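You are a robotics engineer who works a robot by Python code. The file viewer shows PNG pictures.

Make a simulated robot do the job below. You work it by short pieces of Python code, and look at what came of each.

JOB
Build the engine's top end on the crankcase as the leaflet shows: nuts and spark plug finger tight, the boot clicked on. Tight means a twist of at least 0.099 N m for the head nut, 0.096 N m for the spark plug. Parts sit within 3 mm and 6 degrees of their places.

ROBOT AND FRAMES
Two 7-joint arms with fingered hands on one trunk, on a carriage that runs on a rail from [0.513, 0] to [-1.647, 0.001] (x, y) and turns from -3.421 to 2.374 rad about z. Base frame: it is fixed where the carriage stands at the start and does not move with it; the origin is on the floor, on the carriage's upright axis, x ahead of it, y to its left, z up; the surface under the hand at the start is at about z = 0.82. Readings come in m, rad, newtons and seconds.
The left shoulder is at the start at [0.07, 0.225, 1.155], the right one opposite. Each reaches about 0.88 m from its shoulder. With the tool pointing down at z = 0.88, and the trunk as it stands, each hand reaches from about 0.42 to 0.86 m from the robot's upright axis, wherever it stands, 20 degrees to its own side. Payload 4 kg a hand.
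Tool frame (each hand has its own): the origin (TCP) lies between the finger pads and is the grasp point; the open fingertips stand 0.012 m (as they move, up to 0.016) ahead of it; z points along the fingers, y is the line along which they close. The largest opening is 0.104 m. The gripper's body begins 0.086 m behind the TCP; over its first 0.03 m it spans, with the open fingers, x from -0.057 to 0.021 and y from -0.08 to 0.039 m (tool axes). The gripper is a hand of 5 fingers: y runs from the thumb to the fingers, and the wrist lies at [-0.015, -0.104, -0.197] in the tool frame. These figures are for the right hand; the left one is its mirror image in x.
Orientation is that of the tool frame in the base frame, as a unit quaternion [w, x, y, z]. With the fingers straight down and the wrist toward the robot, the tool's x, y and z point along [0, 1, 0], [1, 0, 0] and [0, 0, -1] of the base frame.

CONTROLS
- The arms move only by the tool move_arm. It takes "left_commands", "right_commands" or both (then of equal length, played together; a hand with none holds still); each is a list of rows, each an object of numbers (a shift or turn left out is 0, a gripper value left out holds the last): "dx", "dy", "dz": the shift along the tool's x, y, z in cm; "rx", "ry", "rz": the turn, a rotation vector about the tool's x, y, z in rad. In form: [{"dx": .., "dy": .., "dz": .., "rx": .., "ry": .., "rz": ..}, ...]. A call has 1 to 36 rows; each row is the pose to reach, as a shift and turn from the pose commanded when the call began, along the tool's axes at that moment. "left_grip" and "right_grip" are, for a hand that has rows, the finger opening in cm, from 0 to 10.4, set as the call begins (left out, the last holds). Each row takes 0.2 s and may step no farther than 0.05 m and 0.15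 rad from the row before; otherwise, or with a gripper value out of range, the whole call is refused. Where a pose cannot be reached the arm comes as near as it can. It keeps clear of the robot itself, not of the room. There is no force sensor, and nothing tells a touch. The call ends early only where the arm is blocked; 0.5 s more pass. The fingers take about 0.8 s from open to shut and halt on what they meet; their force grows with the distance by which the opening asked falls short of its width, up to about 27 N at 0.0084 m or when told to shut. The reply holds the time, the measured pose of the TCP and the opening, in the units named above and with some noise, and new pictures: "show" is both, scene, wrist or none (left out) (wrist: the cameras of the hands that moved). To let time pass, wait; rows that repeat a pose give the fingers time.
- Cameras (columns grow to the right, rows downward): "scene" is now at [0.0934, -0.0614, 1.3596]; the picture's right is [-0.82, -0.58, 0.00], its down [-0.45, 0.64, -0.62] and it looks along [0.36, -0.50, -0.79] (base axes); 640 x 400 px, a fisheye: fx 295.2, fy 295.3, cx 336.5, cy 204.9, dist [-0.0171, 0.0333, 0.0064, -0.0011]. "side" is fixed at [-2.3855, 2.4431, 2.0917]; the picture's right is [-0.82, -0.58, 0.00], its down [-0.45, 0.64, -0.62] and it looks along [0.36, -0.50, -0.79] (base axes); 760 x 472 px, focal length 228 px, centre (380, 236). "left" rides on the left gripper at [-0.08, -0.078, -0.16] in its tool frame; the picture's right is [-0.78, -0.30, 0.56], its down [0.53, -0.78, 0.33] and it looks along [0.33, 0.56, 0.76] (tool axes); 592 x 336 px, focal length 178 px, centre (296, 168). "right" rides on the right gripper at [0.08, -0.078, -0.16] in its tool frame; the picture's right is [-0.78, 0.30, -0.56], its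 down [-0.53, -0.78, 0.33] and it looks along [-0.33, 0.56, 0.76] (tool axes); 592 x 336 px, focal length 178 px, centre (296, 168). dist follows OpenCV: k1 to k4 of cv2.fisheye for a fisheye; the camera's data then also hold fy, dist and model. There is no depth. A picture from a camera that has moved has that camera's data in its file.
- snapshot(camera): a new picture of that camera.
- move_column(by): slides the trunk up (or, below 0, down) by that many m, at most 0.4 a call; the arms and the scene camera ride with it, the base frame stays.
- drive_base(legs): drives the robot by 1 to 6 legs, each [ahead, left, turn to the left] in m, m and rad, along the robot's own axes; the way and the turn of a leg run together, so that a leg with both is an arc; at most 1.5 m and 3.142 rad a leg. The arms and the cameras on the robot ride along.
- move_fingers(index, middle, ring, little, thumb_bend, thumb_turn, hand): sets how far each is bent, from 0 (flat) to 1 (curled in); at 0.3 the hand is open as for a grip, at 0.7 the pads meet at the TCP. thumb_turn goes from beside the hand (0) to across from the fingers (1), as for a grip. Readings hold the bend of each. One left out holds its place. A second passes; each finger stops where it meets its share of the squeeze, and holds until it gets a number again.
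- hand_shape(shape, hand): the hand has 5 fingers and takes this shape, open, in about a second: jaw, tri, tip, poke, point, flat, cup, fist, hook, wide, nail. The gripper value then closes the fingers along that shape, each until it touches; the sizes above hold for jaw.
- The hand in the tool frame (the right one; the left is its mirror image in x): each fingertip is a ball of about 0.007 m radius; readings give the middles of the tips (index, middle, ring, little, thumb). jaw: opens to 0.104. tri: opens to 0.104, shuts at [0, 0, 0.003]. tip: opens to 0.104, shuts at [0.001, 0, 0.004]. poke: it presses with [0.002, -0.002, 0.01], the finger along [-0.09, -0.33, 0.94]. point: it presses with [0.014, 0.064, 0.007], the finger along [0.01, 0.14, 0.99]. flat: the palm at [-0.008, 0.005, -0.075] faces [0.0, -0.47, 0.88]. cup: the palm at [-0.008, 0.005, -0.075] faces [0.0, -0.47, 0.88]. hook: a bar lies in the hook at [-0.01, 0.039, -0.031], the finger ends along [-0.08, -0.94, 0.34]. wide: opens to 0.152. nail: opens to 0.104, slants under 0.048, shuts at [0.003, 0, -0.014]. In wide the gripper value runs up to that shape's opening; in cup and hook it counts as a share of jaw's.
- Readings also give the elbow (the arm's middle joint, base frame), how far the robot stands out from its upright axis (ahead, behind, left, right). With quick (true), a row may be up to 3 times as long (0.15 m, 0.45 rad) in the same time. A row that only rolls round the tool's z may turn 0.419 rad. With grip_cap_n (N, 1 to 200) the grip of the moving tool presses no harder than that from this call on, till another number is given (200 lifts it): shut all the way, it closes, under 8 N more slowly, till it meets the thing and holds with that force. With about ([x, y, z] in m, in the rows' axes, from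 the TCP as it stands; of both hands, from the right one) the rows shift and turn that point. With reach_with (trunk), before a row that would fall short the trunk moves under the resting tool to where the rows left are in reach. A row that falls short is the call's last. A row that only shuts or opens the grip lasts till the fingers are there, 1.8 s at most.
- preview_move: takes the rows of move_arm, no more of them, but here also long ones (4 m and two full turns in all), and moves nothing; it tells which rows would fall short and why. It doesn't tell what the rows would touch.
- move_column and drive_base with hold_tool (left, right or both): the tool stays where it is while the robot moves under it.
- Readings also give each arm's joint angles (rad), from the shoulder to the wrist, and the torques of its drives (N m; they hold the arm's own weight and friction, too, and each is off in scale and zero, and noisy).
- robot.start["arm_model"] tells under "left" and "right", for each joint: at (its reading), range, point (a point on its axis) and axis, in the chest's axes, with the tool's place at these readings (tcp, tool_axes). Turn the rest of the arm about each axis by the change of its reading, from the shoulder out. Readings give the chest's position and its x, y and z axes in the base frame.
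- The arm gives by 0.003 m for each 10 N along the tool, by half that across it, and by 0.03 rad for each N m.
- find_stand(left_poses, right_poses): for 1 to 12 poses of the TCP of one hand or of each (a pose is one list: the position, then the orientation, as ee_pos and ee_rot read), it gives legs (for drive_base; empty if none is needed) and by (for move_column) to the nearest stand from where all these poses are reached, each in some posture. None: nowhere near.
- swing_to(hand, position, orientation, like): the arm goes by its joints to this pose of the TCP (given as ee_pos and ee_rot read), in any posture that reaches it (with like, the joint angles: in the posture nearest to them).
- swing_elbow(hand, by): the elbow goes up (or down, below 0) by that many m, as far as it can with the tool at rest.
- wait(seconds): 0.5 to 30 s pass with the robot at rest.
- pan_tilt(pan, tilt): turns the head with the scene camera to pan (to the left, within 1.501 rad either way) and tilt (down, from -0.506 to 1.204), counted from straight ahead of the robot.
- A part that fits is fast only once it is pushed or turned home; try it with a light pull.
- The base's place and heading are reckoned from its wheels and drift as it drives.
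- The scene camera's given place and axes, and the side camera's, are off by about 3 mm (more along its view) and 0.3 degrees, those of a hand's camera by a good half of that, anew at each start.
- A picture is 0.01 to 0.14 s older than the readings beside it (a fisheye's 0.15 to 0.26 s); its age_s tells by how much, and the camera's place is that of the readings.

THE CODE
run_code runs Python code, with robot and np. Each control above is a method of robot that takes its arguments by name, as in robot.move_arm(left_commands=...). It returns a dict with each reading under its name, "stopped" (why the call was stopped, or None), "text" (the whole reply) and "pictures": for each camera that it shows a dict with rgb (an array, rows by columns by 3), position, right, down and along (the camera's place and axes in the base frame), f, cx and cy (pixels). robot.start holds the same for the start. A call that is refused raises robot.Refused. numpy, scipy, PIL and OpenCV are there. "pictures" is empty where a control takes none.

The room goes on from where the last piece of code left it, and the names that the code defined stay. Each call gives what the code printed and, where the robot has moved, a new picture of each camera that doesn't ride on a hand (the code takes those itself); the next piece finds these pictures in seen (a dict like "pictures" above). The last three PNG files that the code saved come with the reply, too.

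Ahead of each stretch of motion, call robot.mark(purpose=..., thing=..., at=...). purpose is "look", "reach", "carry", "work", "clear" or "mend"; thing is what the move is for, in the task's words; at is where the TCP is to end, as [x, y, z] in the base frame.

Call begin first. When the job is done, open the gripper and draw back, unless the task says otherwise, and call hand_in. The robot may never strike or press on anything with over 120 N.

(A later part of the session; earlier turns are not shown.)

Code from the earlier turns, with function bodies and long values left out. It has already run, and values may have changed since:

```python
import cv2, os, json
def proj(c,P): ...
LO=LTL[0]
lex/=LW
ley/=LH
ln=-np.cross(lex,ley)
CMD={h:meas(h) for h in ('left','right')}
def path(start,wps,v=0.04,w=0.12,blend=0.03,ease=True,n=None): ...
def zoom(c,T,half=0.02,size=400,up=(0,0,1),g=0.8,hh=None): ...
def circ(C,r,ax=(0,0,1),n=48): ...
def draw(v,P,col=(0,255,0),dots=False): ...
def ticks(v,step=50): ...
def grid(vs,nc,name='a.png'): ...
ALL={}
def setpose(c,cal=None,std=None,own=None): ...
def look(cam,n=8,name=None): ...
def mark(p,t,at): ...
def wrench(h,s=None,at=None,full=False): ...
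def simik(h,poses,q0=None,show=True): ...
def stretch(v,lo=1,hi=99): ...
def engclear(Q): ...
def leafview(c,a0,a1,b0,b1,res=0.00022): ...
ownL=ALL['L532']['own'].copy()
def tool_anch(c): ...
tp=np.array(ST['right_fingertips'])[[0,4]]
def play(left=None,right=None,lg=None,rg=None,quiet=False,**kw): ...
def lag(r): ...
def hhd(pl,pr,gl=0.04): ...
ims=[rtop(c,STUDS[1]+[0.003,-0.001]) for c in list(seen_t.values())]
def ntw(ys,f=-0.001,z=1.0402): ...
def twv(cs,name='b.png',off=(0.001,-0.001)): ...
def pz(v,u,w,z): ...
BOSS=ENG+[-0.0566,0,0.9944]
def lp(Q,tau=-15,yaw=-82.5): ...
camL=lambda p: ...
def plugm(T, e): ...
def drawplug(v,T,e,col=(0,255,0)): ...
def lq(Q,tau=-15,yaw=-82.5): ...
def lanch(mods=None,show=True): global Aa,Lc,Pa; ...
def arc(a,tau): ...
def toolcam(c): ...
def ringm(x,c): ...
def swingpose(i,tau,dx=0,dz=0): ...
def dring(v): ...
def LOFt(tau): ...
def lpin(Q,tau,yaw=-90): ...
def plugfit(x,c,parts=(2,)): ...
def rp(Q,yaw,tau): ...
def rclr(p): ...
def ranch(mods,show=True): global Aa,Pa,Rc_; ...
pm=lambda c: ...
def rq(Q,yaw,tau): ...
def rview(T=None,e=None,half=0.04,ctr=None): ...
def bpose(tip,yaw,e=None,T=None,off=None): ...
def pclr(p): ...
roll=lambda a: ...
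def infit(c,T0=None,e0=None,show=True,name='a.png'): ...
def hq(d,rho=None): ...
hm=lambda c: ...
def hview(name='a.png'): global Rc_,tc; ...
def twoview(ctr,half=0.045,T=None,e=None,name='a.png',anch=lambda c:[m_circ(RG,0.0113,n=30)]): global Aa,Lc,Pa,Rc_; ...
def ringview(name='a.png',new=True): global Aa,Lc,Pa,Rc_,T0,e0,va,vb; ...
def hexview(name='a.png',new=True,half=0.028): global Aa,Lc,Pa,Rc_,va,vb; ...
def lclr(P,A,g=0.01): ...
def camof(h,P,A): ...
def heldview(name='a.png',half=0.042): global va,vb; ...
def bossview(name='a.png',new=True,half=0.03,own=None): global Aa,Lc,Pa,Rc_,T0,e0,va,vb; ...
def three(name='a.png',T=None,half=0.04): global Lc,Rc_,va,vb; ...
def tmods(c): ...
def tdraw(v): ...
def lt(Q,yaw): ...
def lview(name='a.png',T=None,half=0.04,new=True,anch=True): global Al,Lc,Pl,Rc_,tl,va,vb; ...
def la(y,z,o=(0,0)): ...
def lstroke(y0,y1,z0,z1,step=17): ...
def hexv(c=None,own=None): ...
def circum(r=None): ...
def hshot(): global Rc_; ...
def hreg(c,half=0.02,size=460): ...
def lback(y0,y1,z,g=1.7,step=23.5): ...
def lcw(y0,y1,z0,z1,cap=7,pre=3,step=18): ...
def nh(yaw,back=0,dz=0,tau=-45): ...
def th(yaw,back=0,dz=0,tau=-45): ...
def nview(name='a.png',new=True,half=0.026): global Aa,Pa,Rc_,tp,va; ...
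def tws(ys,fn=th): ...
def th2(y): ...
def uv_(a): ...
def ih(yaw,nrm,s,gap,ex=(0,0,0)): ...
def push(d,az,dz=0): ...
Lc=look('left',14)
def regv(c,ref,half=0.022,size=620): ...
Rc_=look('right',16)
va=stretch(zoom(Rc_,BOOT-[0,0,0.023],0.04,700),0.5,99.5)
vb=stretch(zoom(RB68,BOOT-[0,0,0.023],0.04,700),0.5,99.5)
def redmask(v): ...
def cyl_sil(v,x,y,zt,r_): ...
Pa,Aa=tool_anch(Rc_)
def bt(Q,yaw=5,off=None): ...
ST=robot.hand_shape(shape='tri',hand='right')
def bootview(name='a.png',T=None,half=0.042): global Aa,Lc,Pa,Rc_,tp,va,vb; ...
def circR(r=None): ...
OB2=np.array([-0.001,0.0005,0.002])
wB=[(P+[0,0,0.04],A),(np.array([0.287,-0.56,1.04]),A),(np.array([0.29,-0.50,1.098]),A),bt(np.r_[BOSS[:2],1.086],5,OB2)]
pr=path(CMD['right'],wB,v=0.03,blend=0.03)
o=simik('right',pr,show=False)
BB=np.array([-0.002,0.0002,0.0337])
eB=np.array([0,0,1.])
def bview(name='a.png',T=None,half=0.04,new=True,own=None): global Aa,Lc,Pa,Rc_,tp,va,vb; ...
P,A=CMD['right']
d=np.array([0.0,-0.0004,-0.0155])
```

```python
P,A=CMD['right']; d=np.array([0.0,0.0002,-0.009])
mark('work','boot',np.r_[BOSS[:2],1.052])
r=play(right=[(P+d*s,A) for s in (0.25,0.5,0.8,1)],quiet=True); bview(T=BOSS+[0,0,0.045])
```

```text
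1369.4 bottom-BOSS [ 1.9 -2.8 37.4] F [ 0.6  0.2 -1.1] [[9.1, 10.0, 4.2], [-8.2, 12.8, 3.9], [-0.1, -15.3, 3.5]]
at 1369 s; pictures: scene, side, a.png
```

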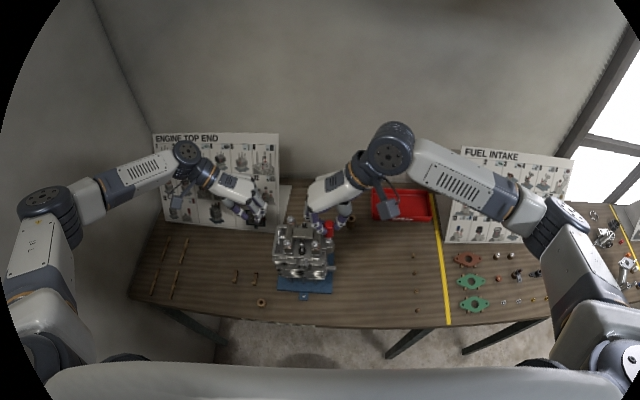

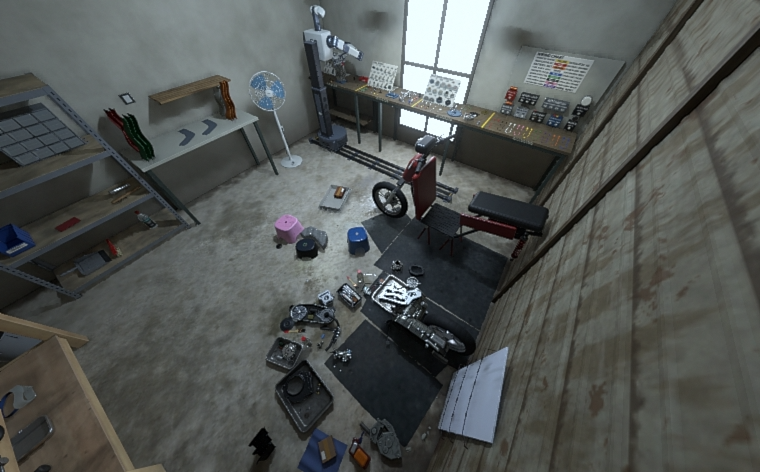

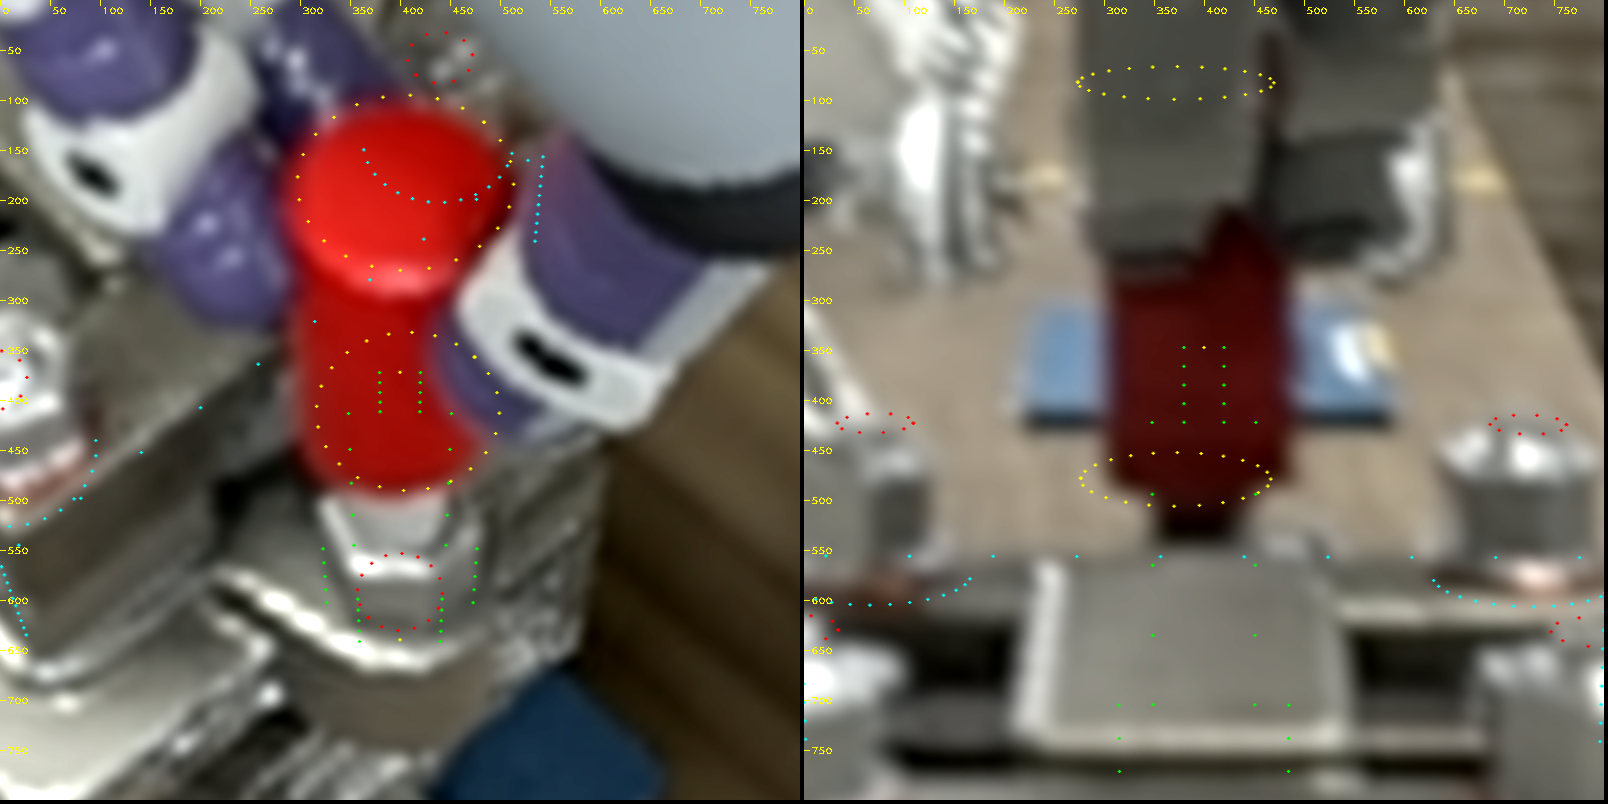

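```python
BP=[]
def bpress(dz,**kw):
    P,A=CMD['right']; n=max(1,int(np.ceil(abs(dz)/0.0025))); r=play(right=[(P+[0,0,dz*(i+1)/n],A) for i in range(n)],quiet=True,**kw)
    c=look('right',12); Pa_,Aa_=tool_anch(c); L=look('left',12); L['own']=ownL.copy(); setpose(L)
    v=stretch(zoom(c,BOSS+[0,0,0.04],0.034,460),0.5,99.5); ticks(v,50); v2=stretch(zoom(L,BOSS+[0,0,0.05],0.034,460),0.5,99.5); ticks(v2,50); BP.append((v,v2,c,L))
    print(r['t'],r['stopped'],'cmd z %.4f read z %.4f cam z %.4f'%(CMD['right'][0][2],r['right_ee_pos'][2],Pa_[2]),'F',wrench('right').round(1),(np.array(r['right_fingertips'])[[0,1,4]]*1000).round(1).tolist()); return r
print(CMD['right'][0][2],ST['right_ee_pos'][2])
r=bpress(-0.005,rg=0,grip_cap_n=18)
if not r['stopped'] and wrench('right')[2]>-10: r=bpress(-0.005)
grid([b[0] for b in BP[-2:]]+[b[1] for b in BP[-2:]],4,'a.png')
```

```text
1.0672000000000001 1.0666
1370.2 None cmd z 1.0622 read z 1.0619 cam z 1.0604 F [-0.2  0.5 -0.8] [[7.8, 9.9, 3.9], [-9.3, 13.5, 3.8], [-0.3, -13.8, 3.0]]
1370.9 None cmd z 1.0572 read z 1.0565 cam z 1.0557 F [-1.   1.1 -1.3] [[7.8, 9.9, 3.9], [-9.3, 13.5, 3.8], [-0.3, -13.8, 3.0]]
at 1371 s; pictures: scene, side, a.png
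```

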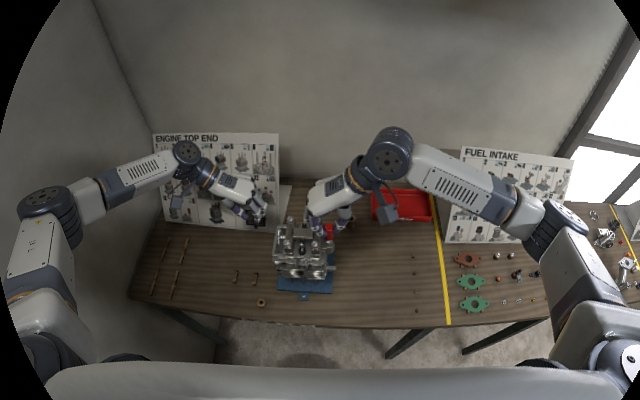

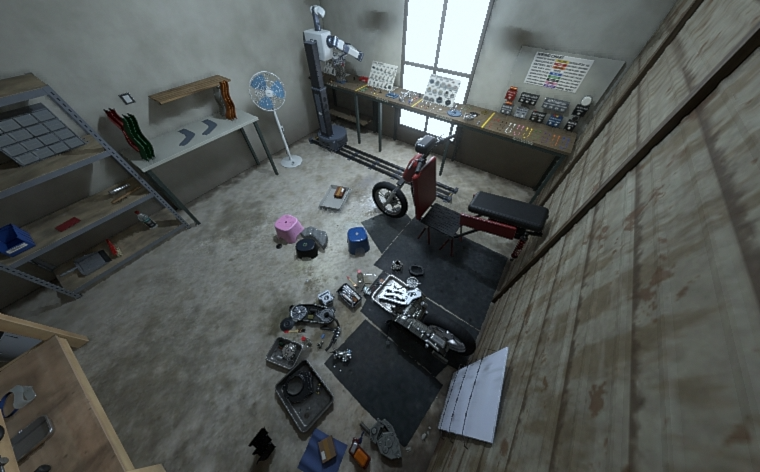

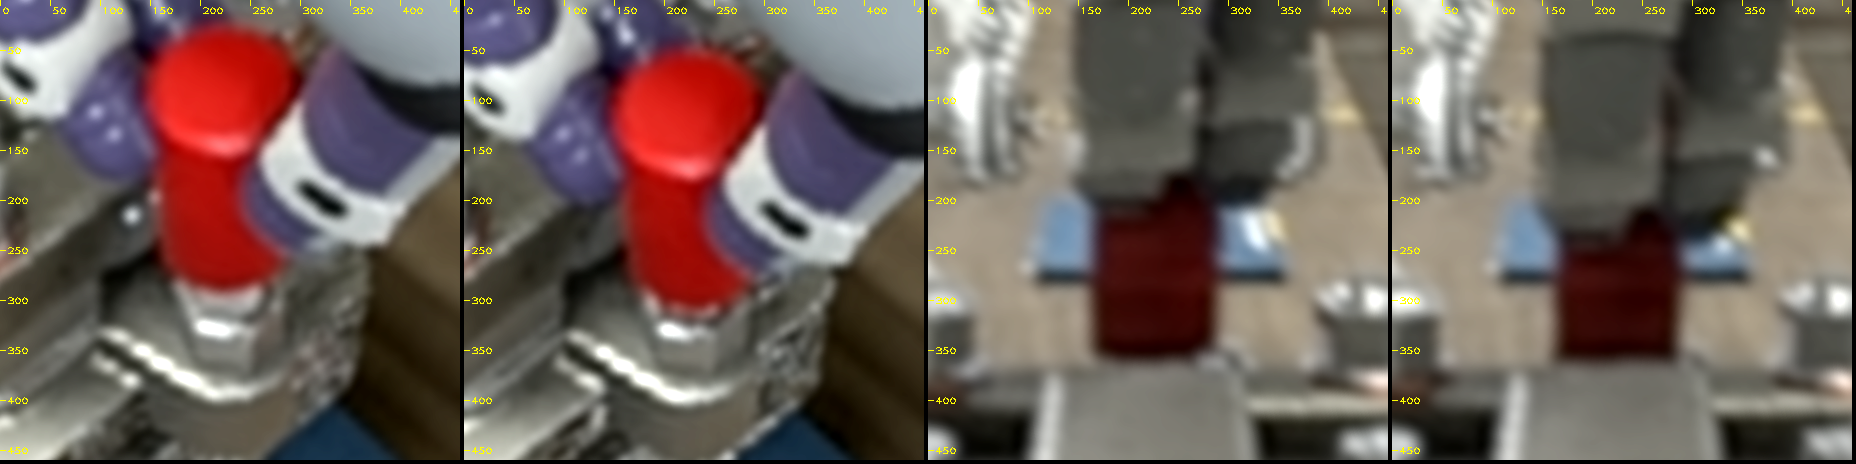

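```python
for i in range(3):
    r=bpress(-0.003)
    if r['stopped'] or wrench('right')[2]<-8: break
grid([b[0] for b in BP[-4:]]+[b[1] for b in BP[-4:]],4,'a.png')
```

```text
1371.5 None cmd z 1.0542 read z 1.0538 cam z 1.0536 F [-2.3  1.2 -0.5] [[7.8, 9.9, 3.9], [-9.3, 13.5, 3.8], [-0.3, -13.8, 3.0]]
1372.2 None cmd z 1.0512 read z 1.0532 cam z 1.0513 F [ 0.   0.4 -4.7] [[7.8, 9.9, 3.9], [-9.3, 13.5, 3.8], [-0.3, -13.8, 3.0]]
1372.6 None cmd z 1.0482 read z 1.0528 cam z 1.0509 F [ 0.7  0.2 -8.3] [[7.8, 9.9, 3.9], [-9.3, 13.5, 3.8], [-0.3, -13.8, 3.0]]
at 1373 s; pictures: scene, side, a.png
```

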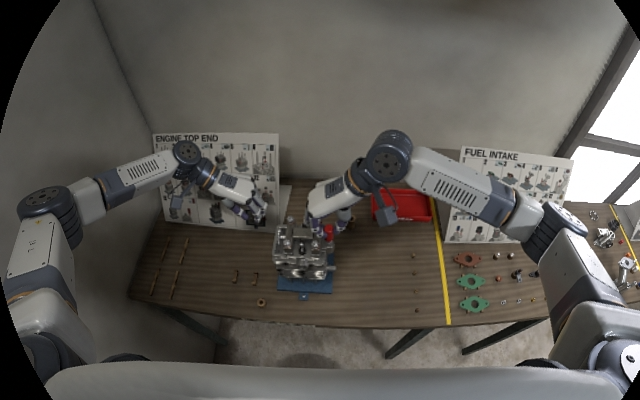

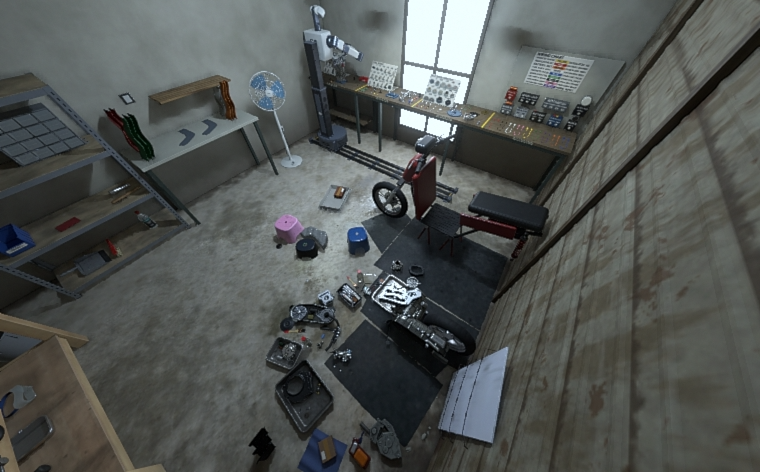

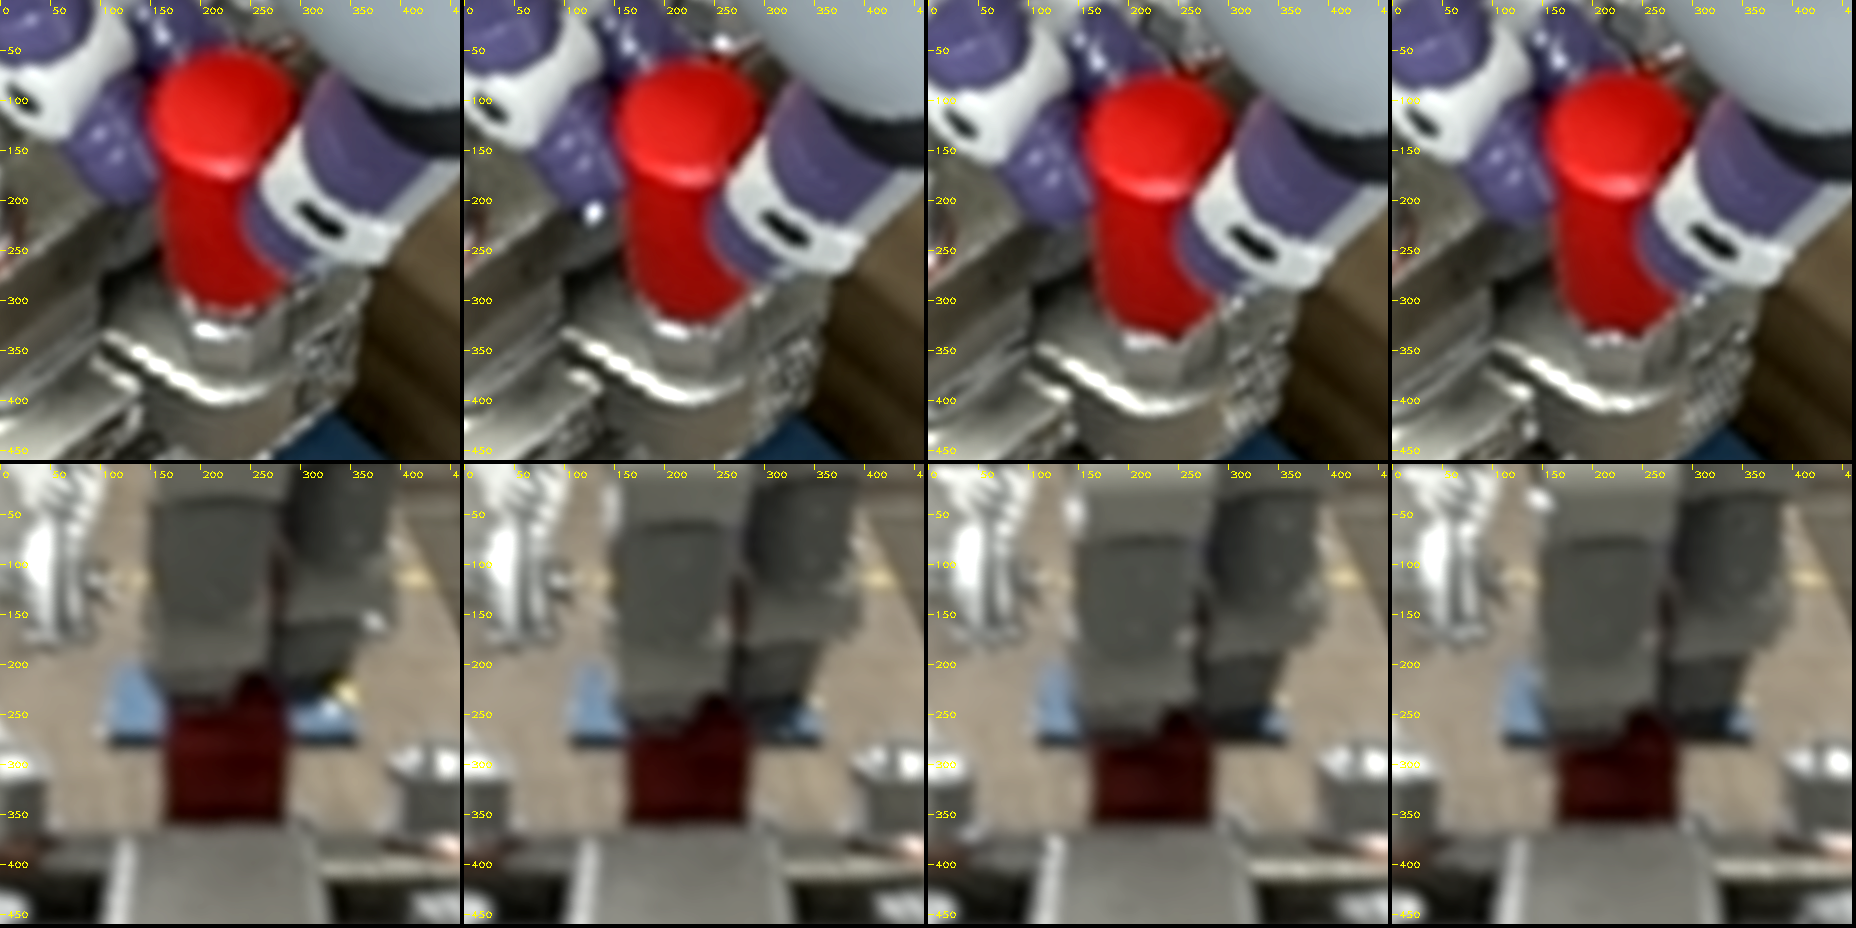

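```python
Fp=wrench('right')[2]
for i in range(3):
    r=bpress(-0.003,**(dict(rg=0,grip_cap_n=25) if i==0 else {})); Fz=wrench('right')[2]
    if r['stopped'] or Fz>Fp-1.0 or Fz<-24: break
    Fp=Fz
grid([b[0] for b in BP[-4:]]+[b[1] for b in BP[-4:]],4,'a.png')
```

```text
1373.2 None cmd z 1.0452 read z 1.0509 cam z 1.0494 F [ -1.9   1.8 -10.4] [[7.8, 9.9, 3.9], [-6.8, 13.1, 3.2], [-0.3, -13.8, 3.0]]
1373.8 None cmd z 1.0422 read z 1.0505 cam z 1.0490 F [ -0.9   0.3 -15.2] [[7.8, 9.9, 3.9], [-5.9, 12.9, 4.0], [0.1, -14.6, 2.4]]
1374.5 None cmd z 1.0392 read z 1.0492 cam z 1.0493 F [ -0.1  -0.1 -20.6] [[7.8, 9.9, 3.9], [-5.9, 12.9, 4.0], [0.1, -13.0, 3.8]]
at 1375 s; pictures: scene, side, a.png
```

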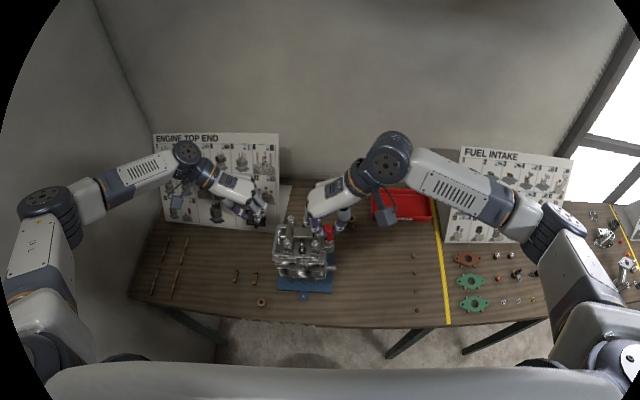

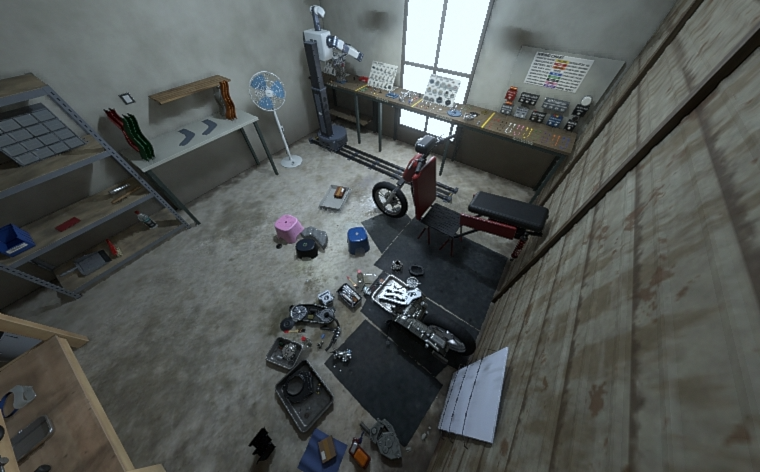

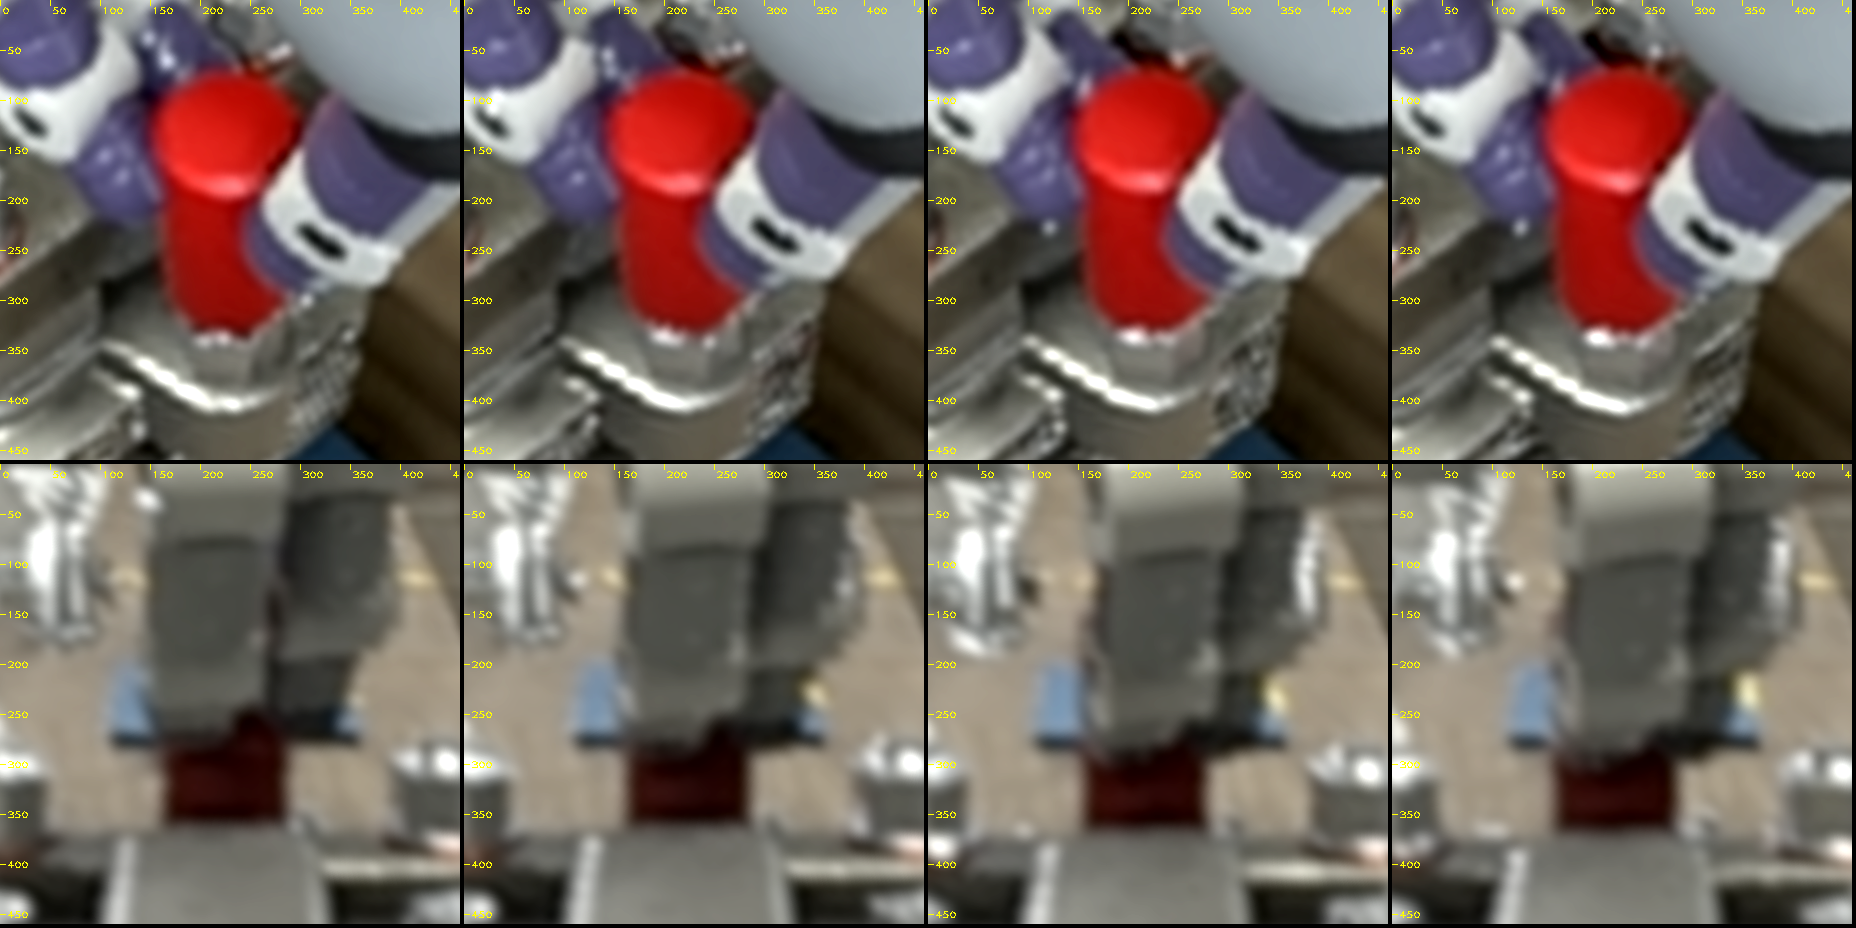

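```python
r=bpress(+0.0105,rg=0,grip_cap_n=15)
r=bpress(+0.003)
if wrench('right')[2]<2.5: r=bpress(+0.002)
grid([b[0] for b in BP[-4:]]+[b[1] for b in BP[-4:]],4,'a.png')
```

```text
1375.8 None cmd z 1.0497 read z 1.0503 cam z 1.0499 F [-2.   0.5 -4.2] [[9.6, 10.8, 4.1], [-9.4, 13.3, 3.5], [0.1, -13.7, 1.6]]
1376.5 None cmd z 1.0527 read z 1.0508 cam z 1.0494 F [-3.5  2.3  1.5] [[9.1, 10.4, 4.0], [-9.4, 13.3, 3.5], [-0.4, -13.8, 1.9]]
1376.9 None cmd z 1.0547 read z 1.0496 cam z 1.0497 F [-4.8  3.   5.6] [[9.1, 10.4, 4.0], [-9.4, 13.3, 3.5], [-0.4, -13.8, 1.9]]
at 1377 s; pictures: scene, side, a.png
```

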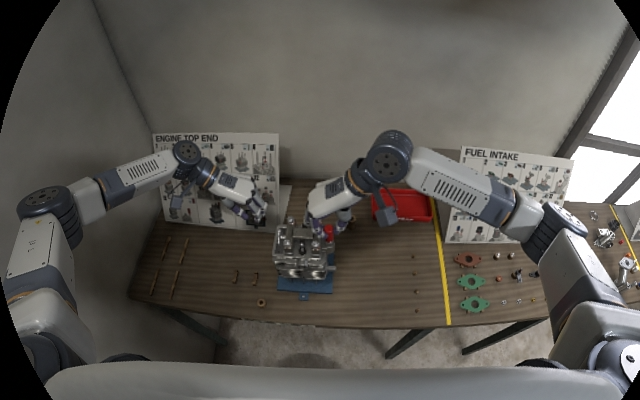

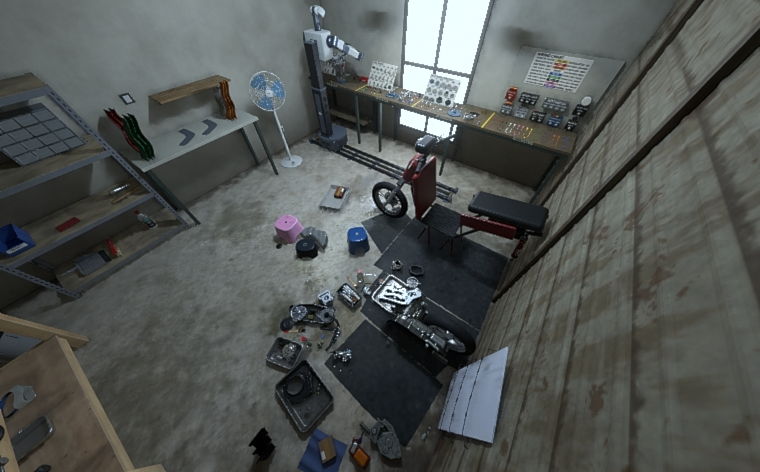

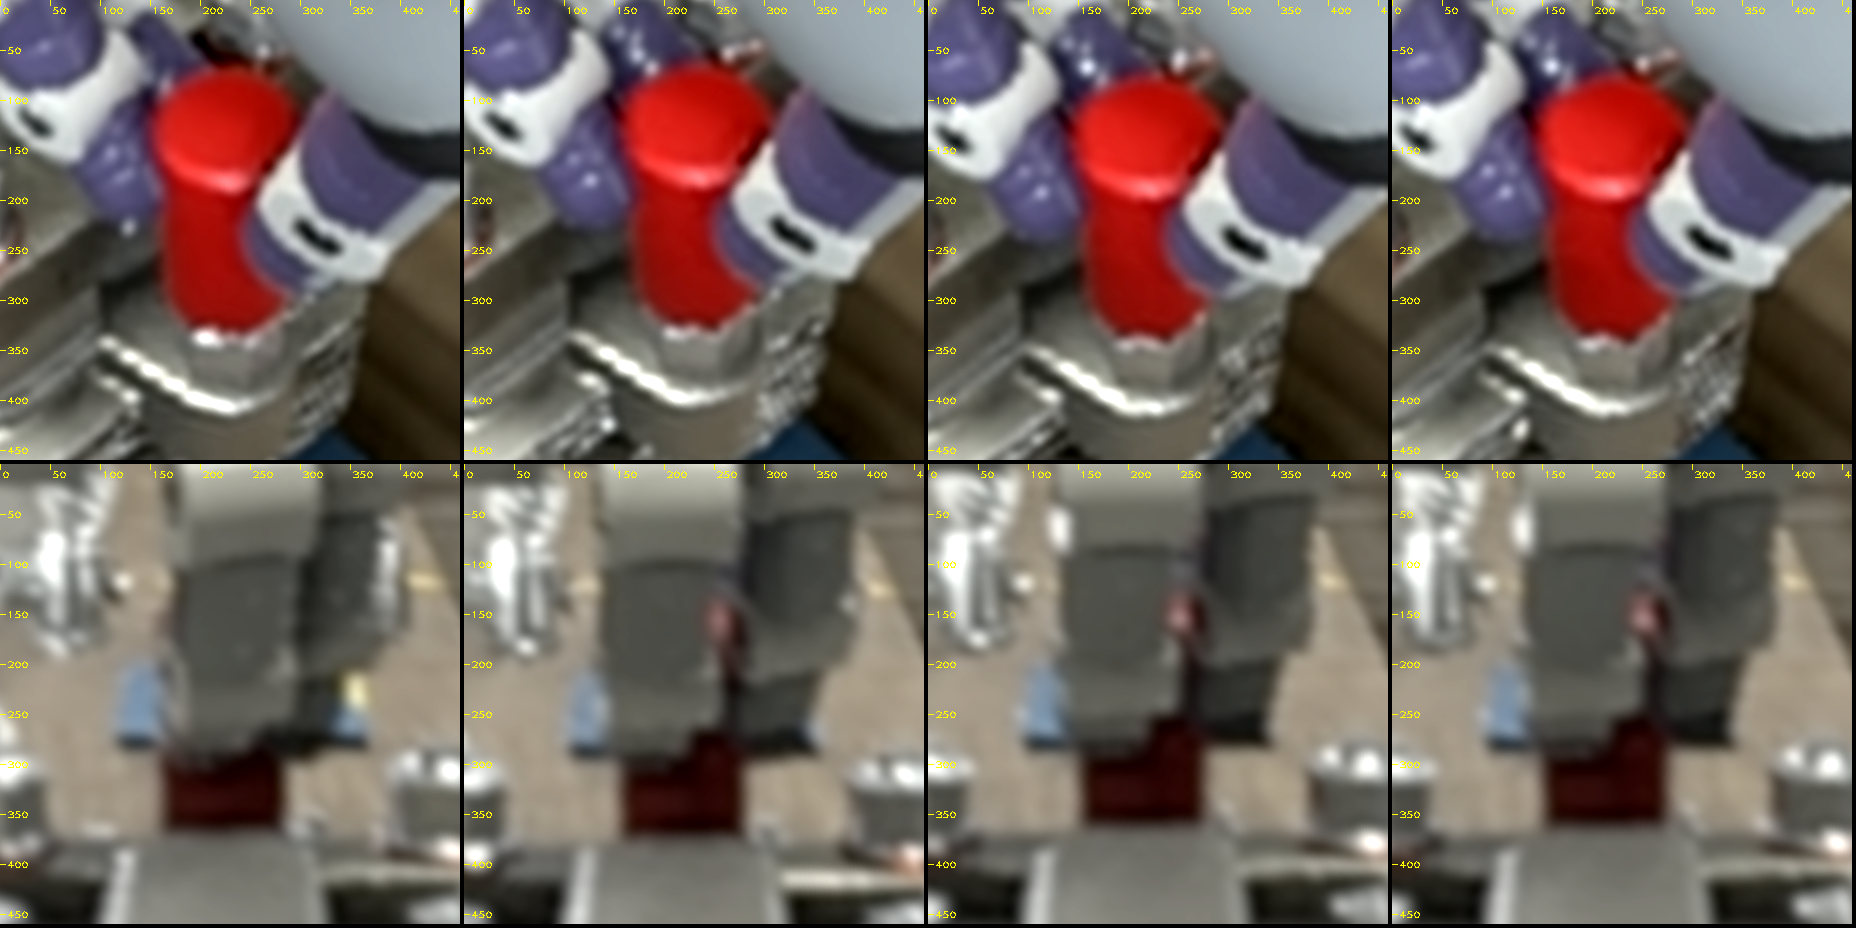

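```python
bview('a.png',T=BOSS+[0,0,0.045],half=0.045)
print(BOSS, CMD['right'][0], ST['right_ee_pos'], wrench('right',full=True).round(2))
```

```text
1376.9 bottom-BOSS [ 1.2 -0.9 21.6] F [-4.8  3.   5.6] [[9.1, 10.4, 4.0], [-9.4, 13.3, 3.5], [-0.4, -13.8, 1.9]]
[ 0.3   -0.45   0.994] [ 0.299 -0.447  1.055] [0.3013, -0.4476, 1.0496] [-5.66  4.12  5.63 -0.25 -0.18 -0.21]
at 1377 s; pictures: a.png
```

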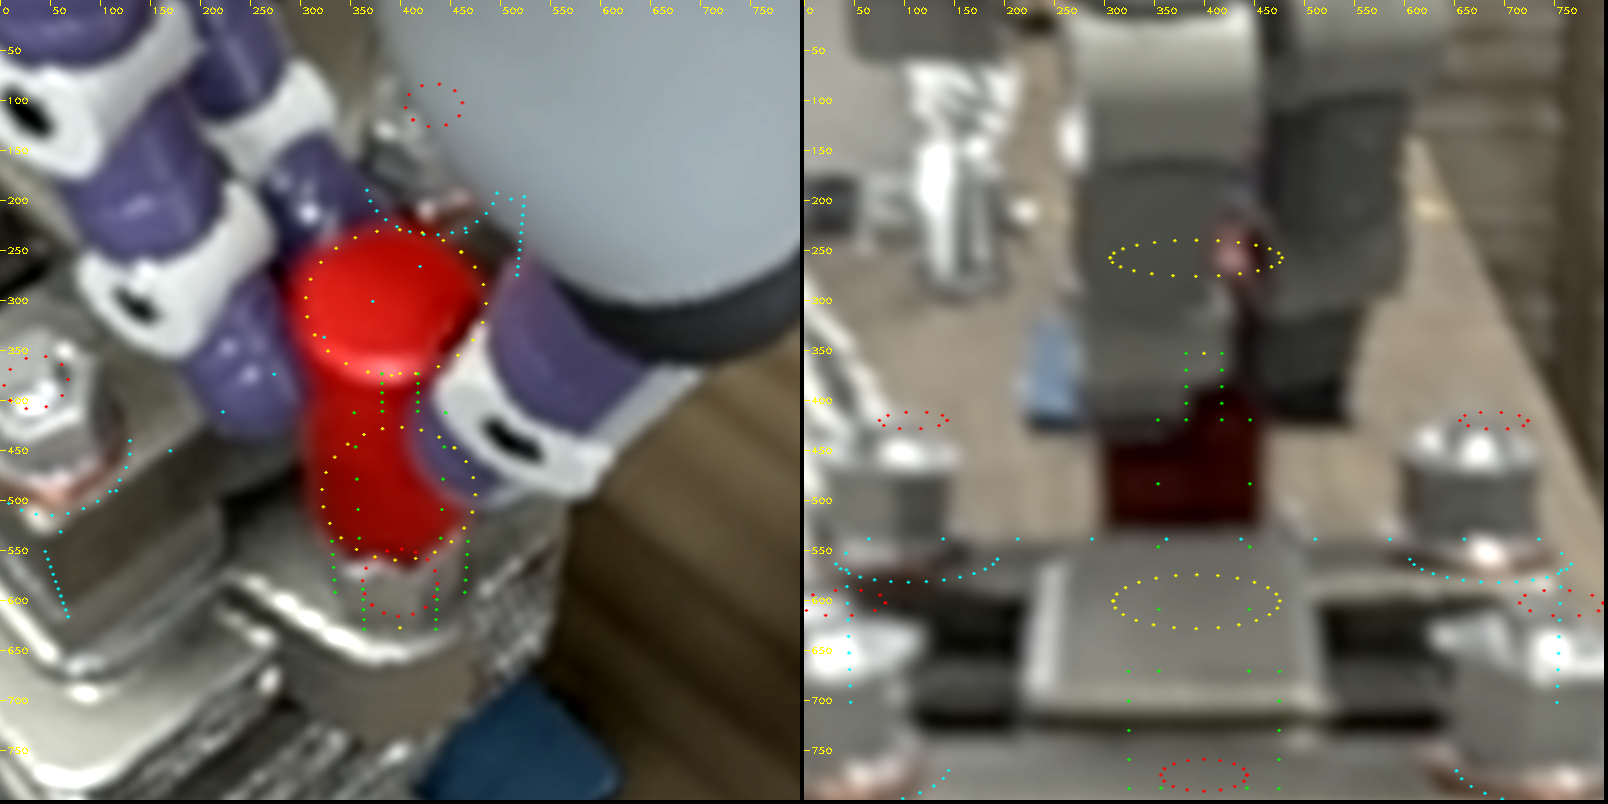

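```python
cands=[]
for k,c in ALL.items():
    try:
        P=LO+lex*0.33+ley*0.08
        uv=proj(c,P[None])[0]; d=P-c['position']; 
        if d@c['along']>0 and 20<uv[0]<c['rgb'].shape[1]-20 and 20<uv[1]<c['rgb'].shape[0]-20:
            cands.append((np.linalg.norm(d)/c['f']/abs(d@ln/np.linalg.norm(d))**0.5,k))
    except Exception as e: pass
cands.sort(); print(cands[:12], LO,lex,ley)
ims=[leafview(ALL[k],0,0.425,0,0.31,0.00046).astype(np.uint8) for _,k in cands[:4]]
grid([dict(rgb=i) for i in ims],2,'a.png')
```

```text
[(np.float64(0.001464916916426469), 'L1165'), (np.float64(0.0014674923883235844), 'L982'), (np.float64(0.0014709199673172812), 'L625'), (np.float64(0.0014709199673172812), 'L627'), (np.float64(0.0014734820290528358), 'L765'), (np.float64(0.001478024387276433), 'L1010'), (np.float64(0.0014785140946918318), 'L735'), (np.float64(0.0014785141719932994), 'L737'), (np.float64(0.0014790404067998681), 'L519'), (np.float64(0.0014790910978563809), 'L1152'), (np.float64(0.0014795284524542472), 'L508'), (np.float64(0.0014795284524542472), 'L510')] [ 0.867 -0.735  1.09 ] [-0.998  0.061  0.   ] [ 0.03   0.49  -0.871]
Traceback (most recent call last):
  File "code737", line 10, in <module>
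    ims=[leafview(ALL[k],0,0.425,0,0.31,0.00046).astype(np.uint8) for _,k in cands[:4]]
         ~~~~~~~~^^^^^^^^^^^^^^^^^^^^^^^^^^^^^^^
  File "code305", line 2, in leafview
    a=plane_view(c,LO+a0*lex+b0*ley,lex,ley,a1-a0,b1-b0,res).astype(np.float32); lo,hi=np.percentile(a,[0.5,99]); return np.clip((a-lo)/(hi-lo)*255,0,255)
      ~~~~~~~~~~^^^^^^^^^^^^^^^^^^^^^^^^^^^^^^^^^^^^^^^^^^^^
  File "code574", line 2, in plane_view
    ys=np.arange(yr[0],yr[1],1/s); zs=np.arange(zr[1],zr[0],-1/s); Y,Z=np.meshgrid(ys,zs)
                 ~~^^^
TypeError: 'float' object is not subscriptable
at 1377 s; pictures: none, as the robot has not moved
```

```python
from PIL import Image
def lv2(c,a0,a1,b0,b1,res):
    A,B=np.meshgrid(np.arange(a0,a1,res),np.arange(b0,b1,res)); P=LO+A[...,None]*lex+B[...,None]*ley
    uv=proj(c,P).astype(np.float32); a=cv2.remap(np.asarray(c['rgb'],np.float32),uv[...,0],uv[...,1],cv2.INTER_LANCZOS4)
    lo,hi=np.percentile(a,[0.5,99]); return np.clip((a-lo)/(hi-lo)*255,0,255).astype(np.uint8)
c2=[]
for k,c in ALL.items():
    try:
        Ps=np.array([LO+lex*a+ley*b for a in (0.02,0.2,0.40) for b in (0.02,0.29)]); uv=proj(c,Ps); d=Ps-c['position']
        if (d@c['along']>0).all() and (uv[:,0]>0).all() and (uv[:,0]<c['rgb'].shape[1]).all() and (uv[:,1]>0).all() and (uv[:,1]<c['rgb'].shape[0]).all():
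            c2.append((np.linalg.norm(uv[0]-uv[4])*np.linalg.norm(uv[0]-uv[1]),k))
    except Exception as e: pass
c2.sort(reverse=True); print(c2[:10])
ks=[cands[0][1]]+[k for _,k in c2[:3]]
ims=[lv2(ALL[k],0,0.425,0,0.31,0.00046) for k in ks]
Image.fromarray(np.vstack([np.hstack(ims[:2]),np.hstack(ims[2:4])])).save('a.png')
```

```text
[(np.float64(43699.7691965257), 'L4'), (np.float64(30776.228570286265), 'L5'), (np.float64(27696.57732629307), 'L268'), (np.float64(25469.581029176952), 'L261'), (np.float64(23497.661023185257), 'L3'), (np.float64(23261.03404950607), 'L170'), (np.float64(23247.521120186026), 'L172'), (np.float64(22549.550867855898), 'L6'), (np.float64(21605.83764869821), 'L266'), (np.float64(20853.4617927889), 'R432')]
at 1377 s; pictures: a.png
```

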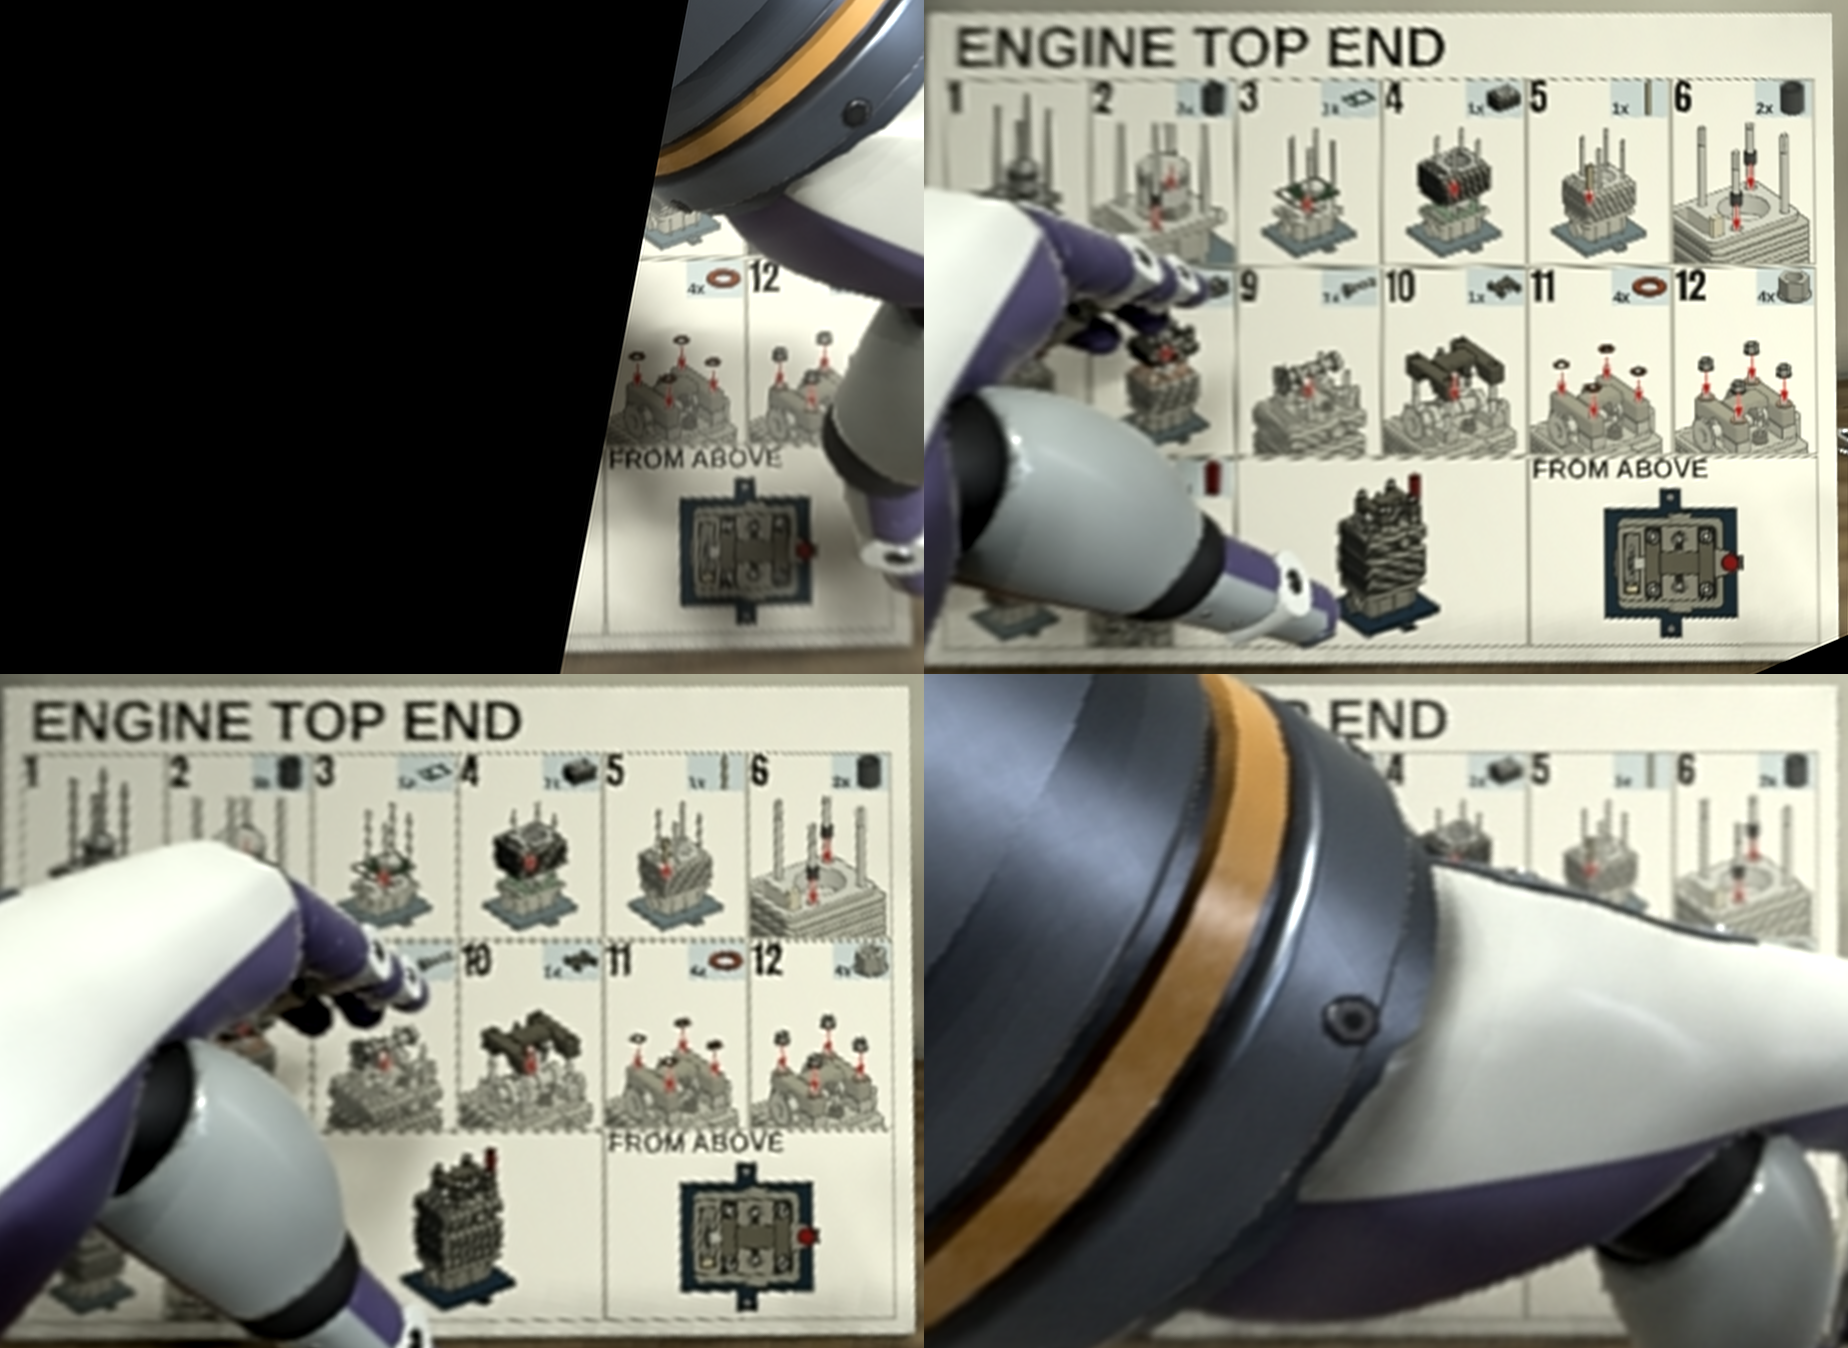

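```python
P,A=CMD['right']; P2=P+[0.0016,-0.0010,0]
mark('work','light pull on the boot',P2)
r=play(right=[(P2,A)],quiet=True)
print(r['t'],r['stopped'],r['right_ee_pos'],wrench('right').round(1))
bview('a.png',T=BOSS+[0,0,0.045],half=0.045)
```

```text
1377.4 None [0.3013, -0.4478, 1.0497] [-2.3  0.7  4. ]
1377.4 bottom-BOSS [ 0.7 -2.4 22.1] F [-2.3  0.7  4. ] [[10.5, 9.8, 4.8], [-9.4, 13.3, 3.5], [0.0, -13.9, 1.7]]
at 1377 s; pictures: scene, side, a.png
```

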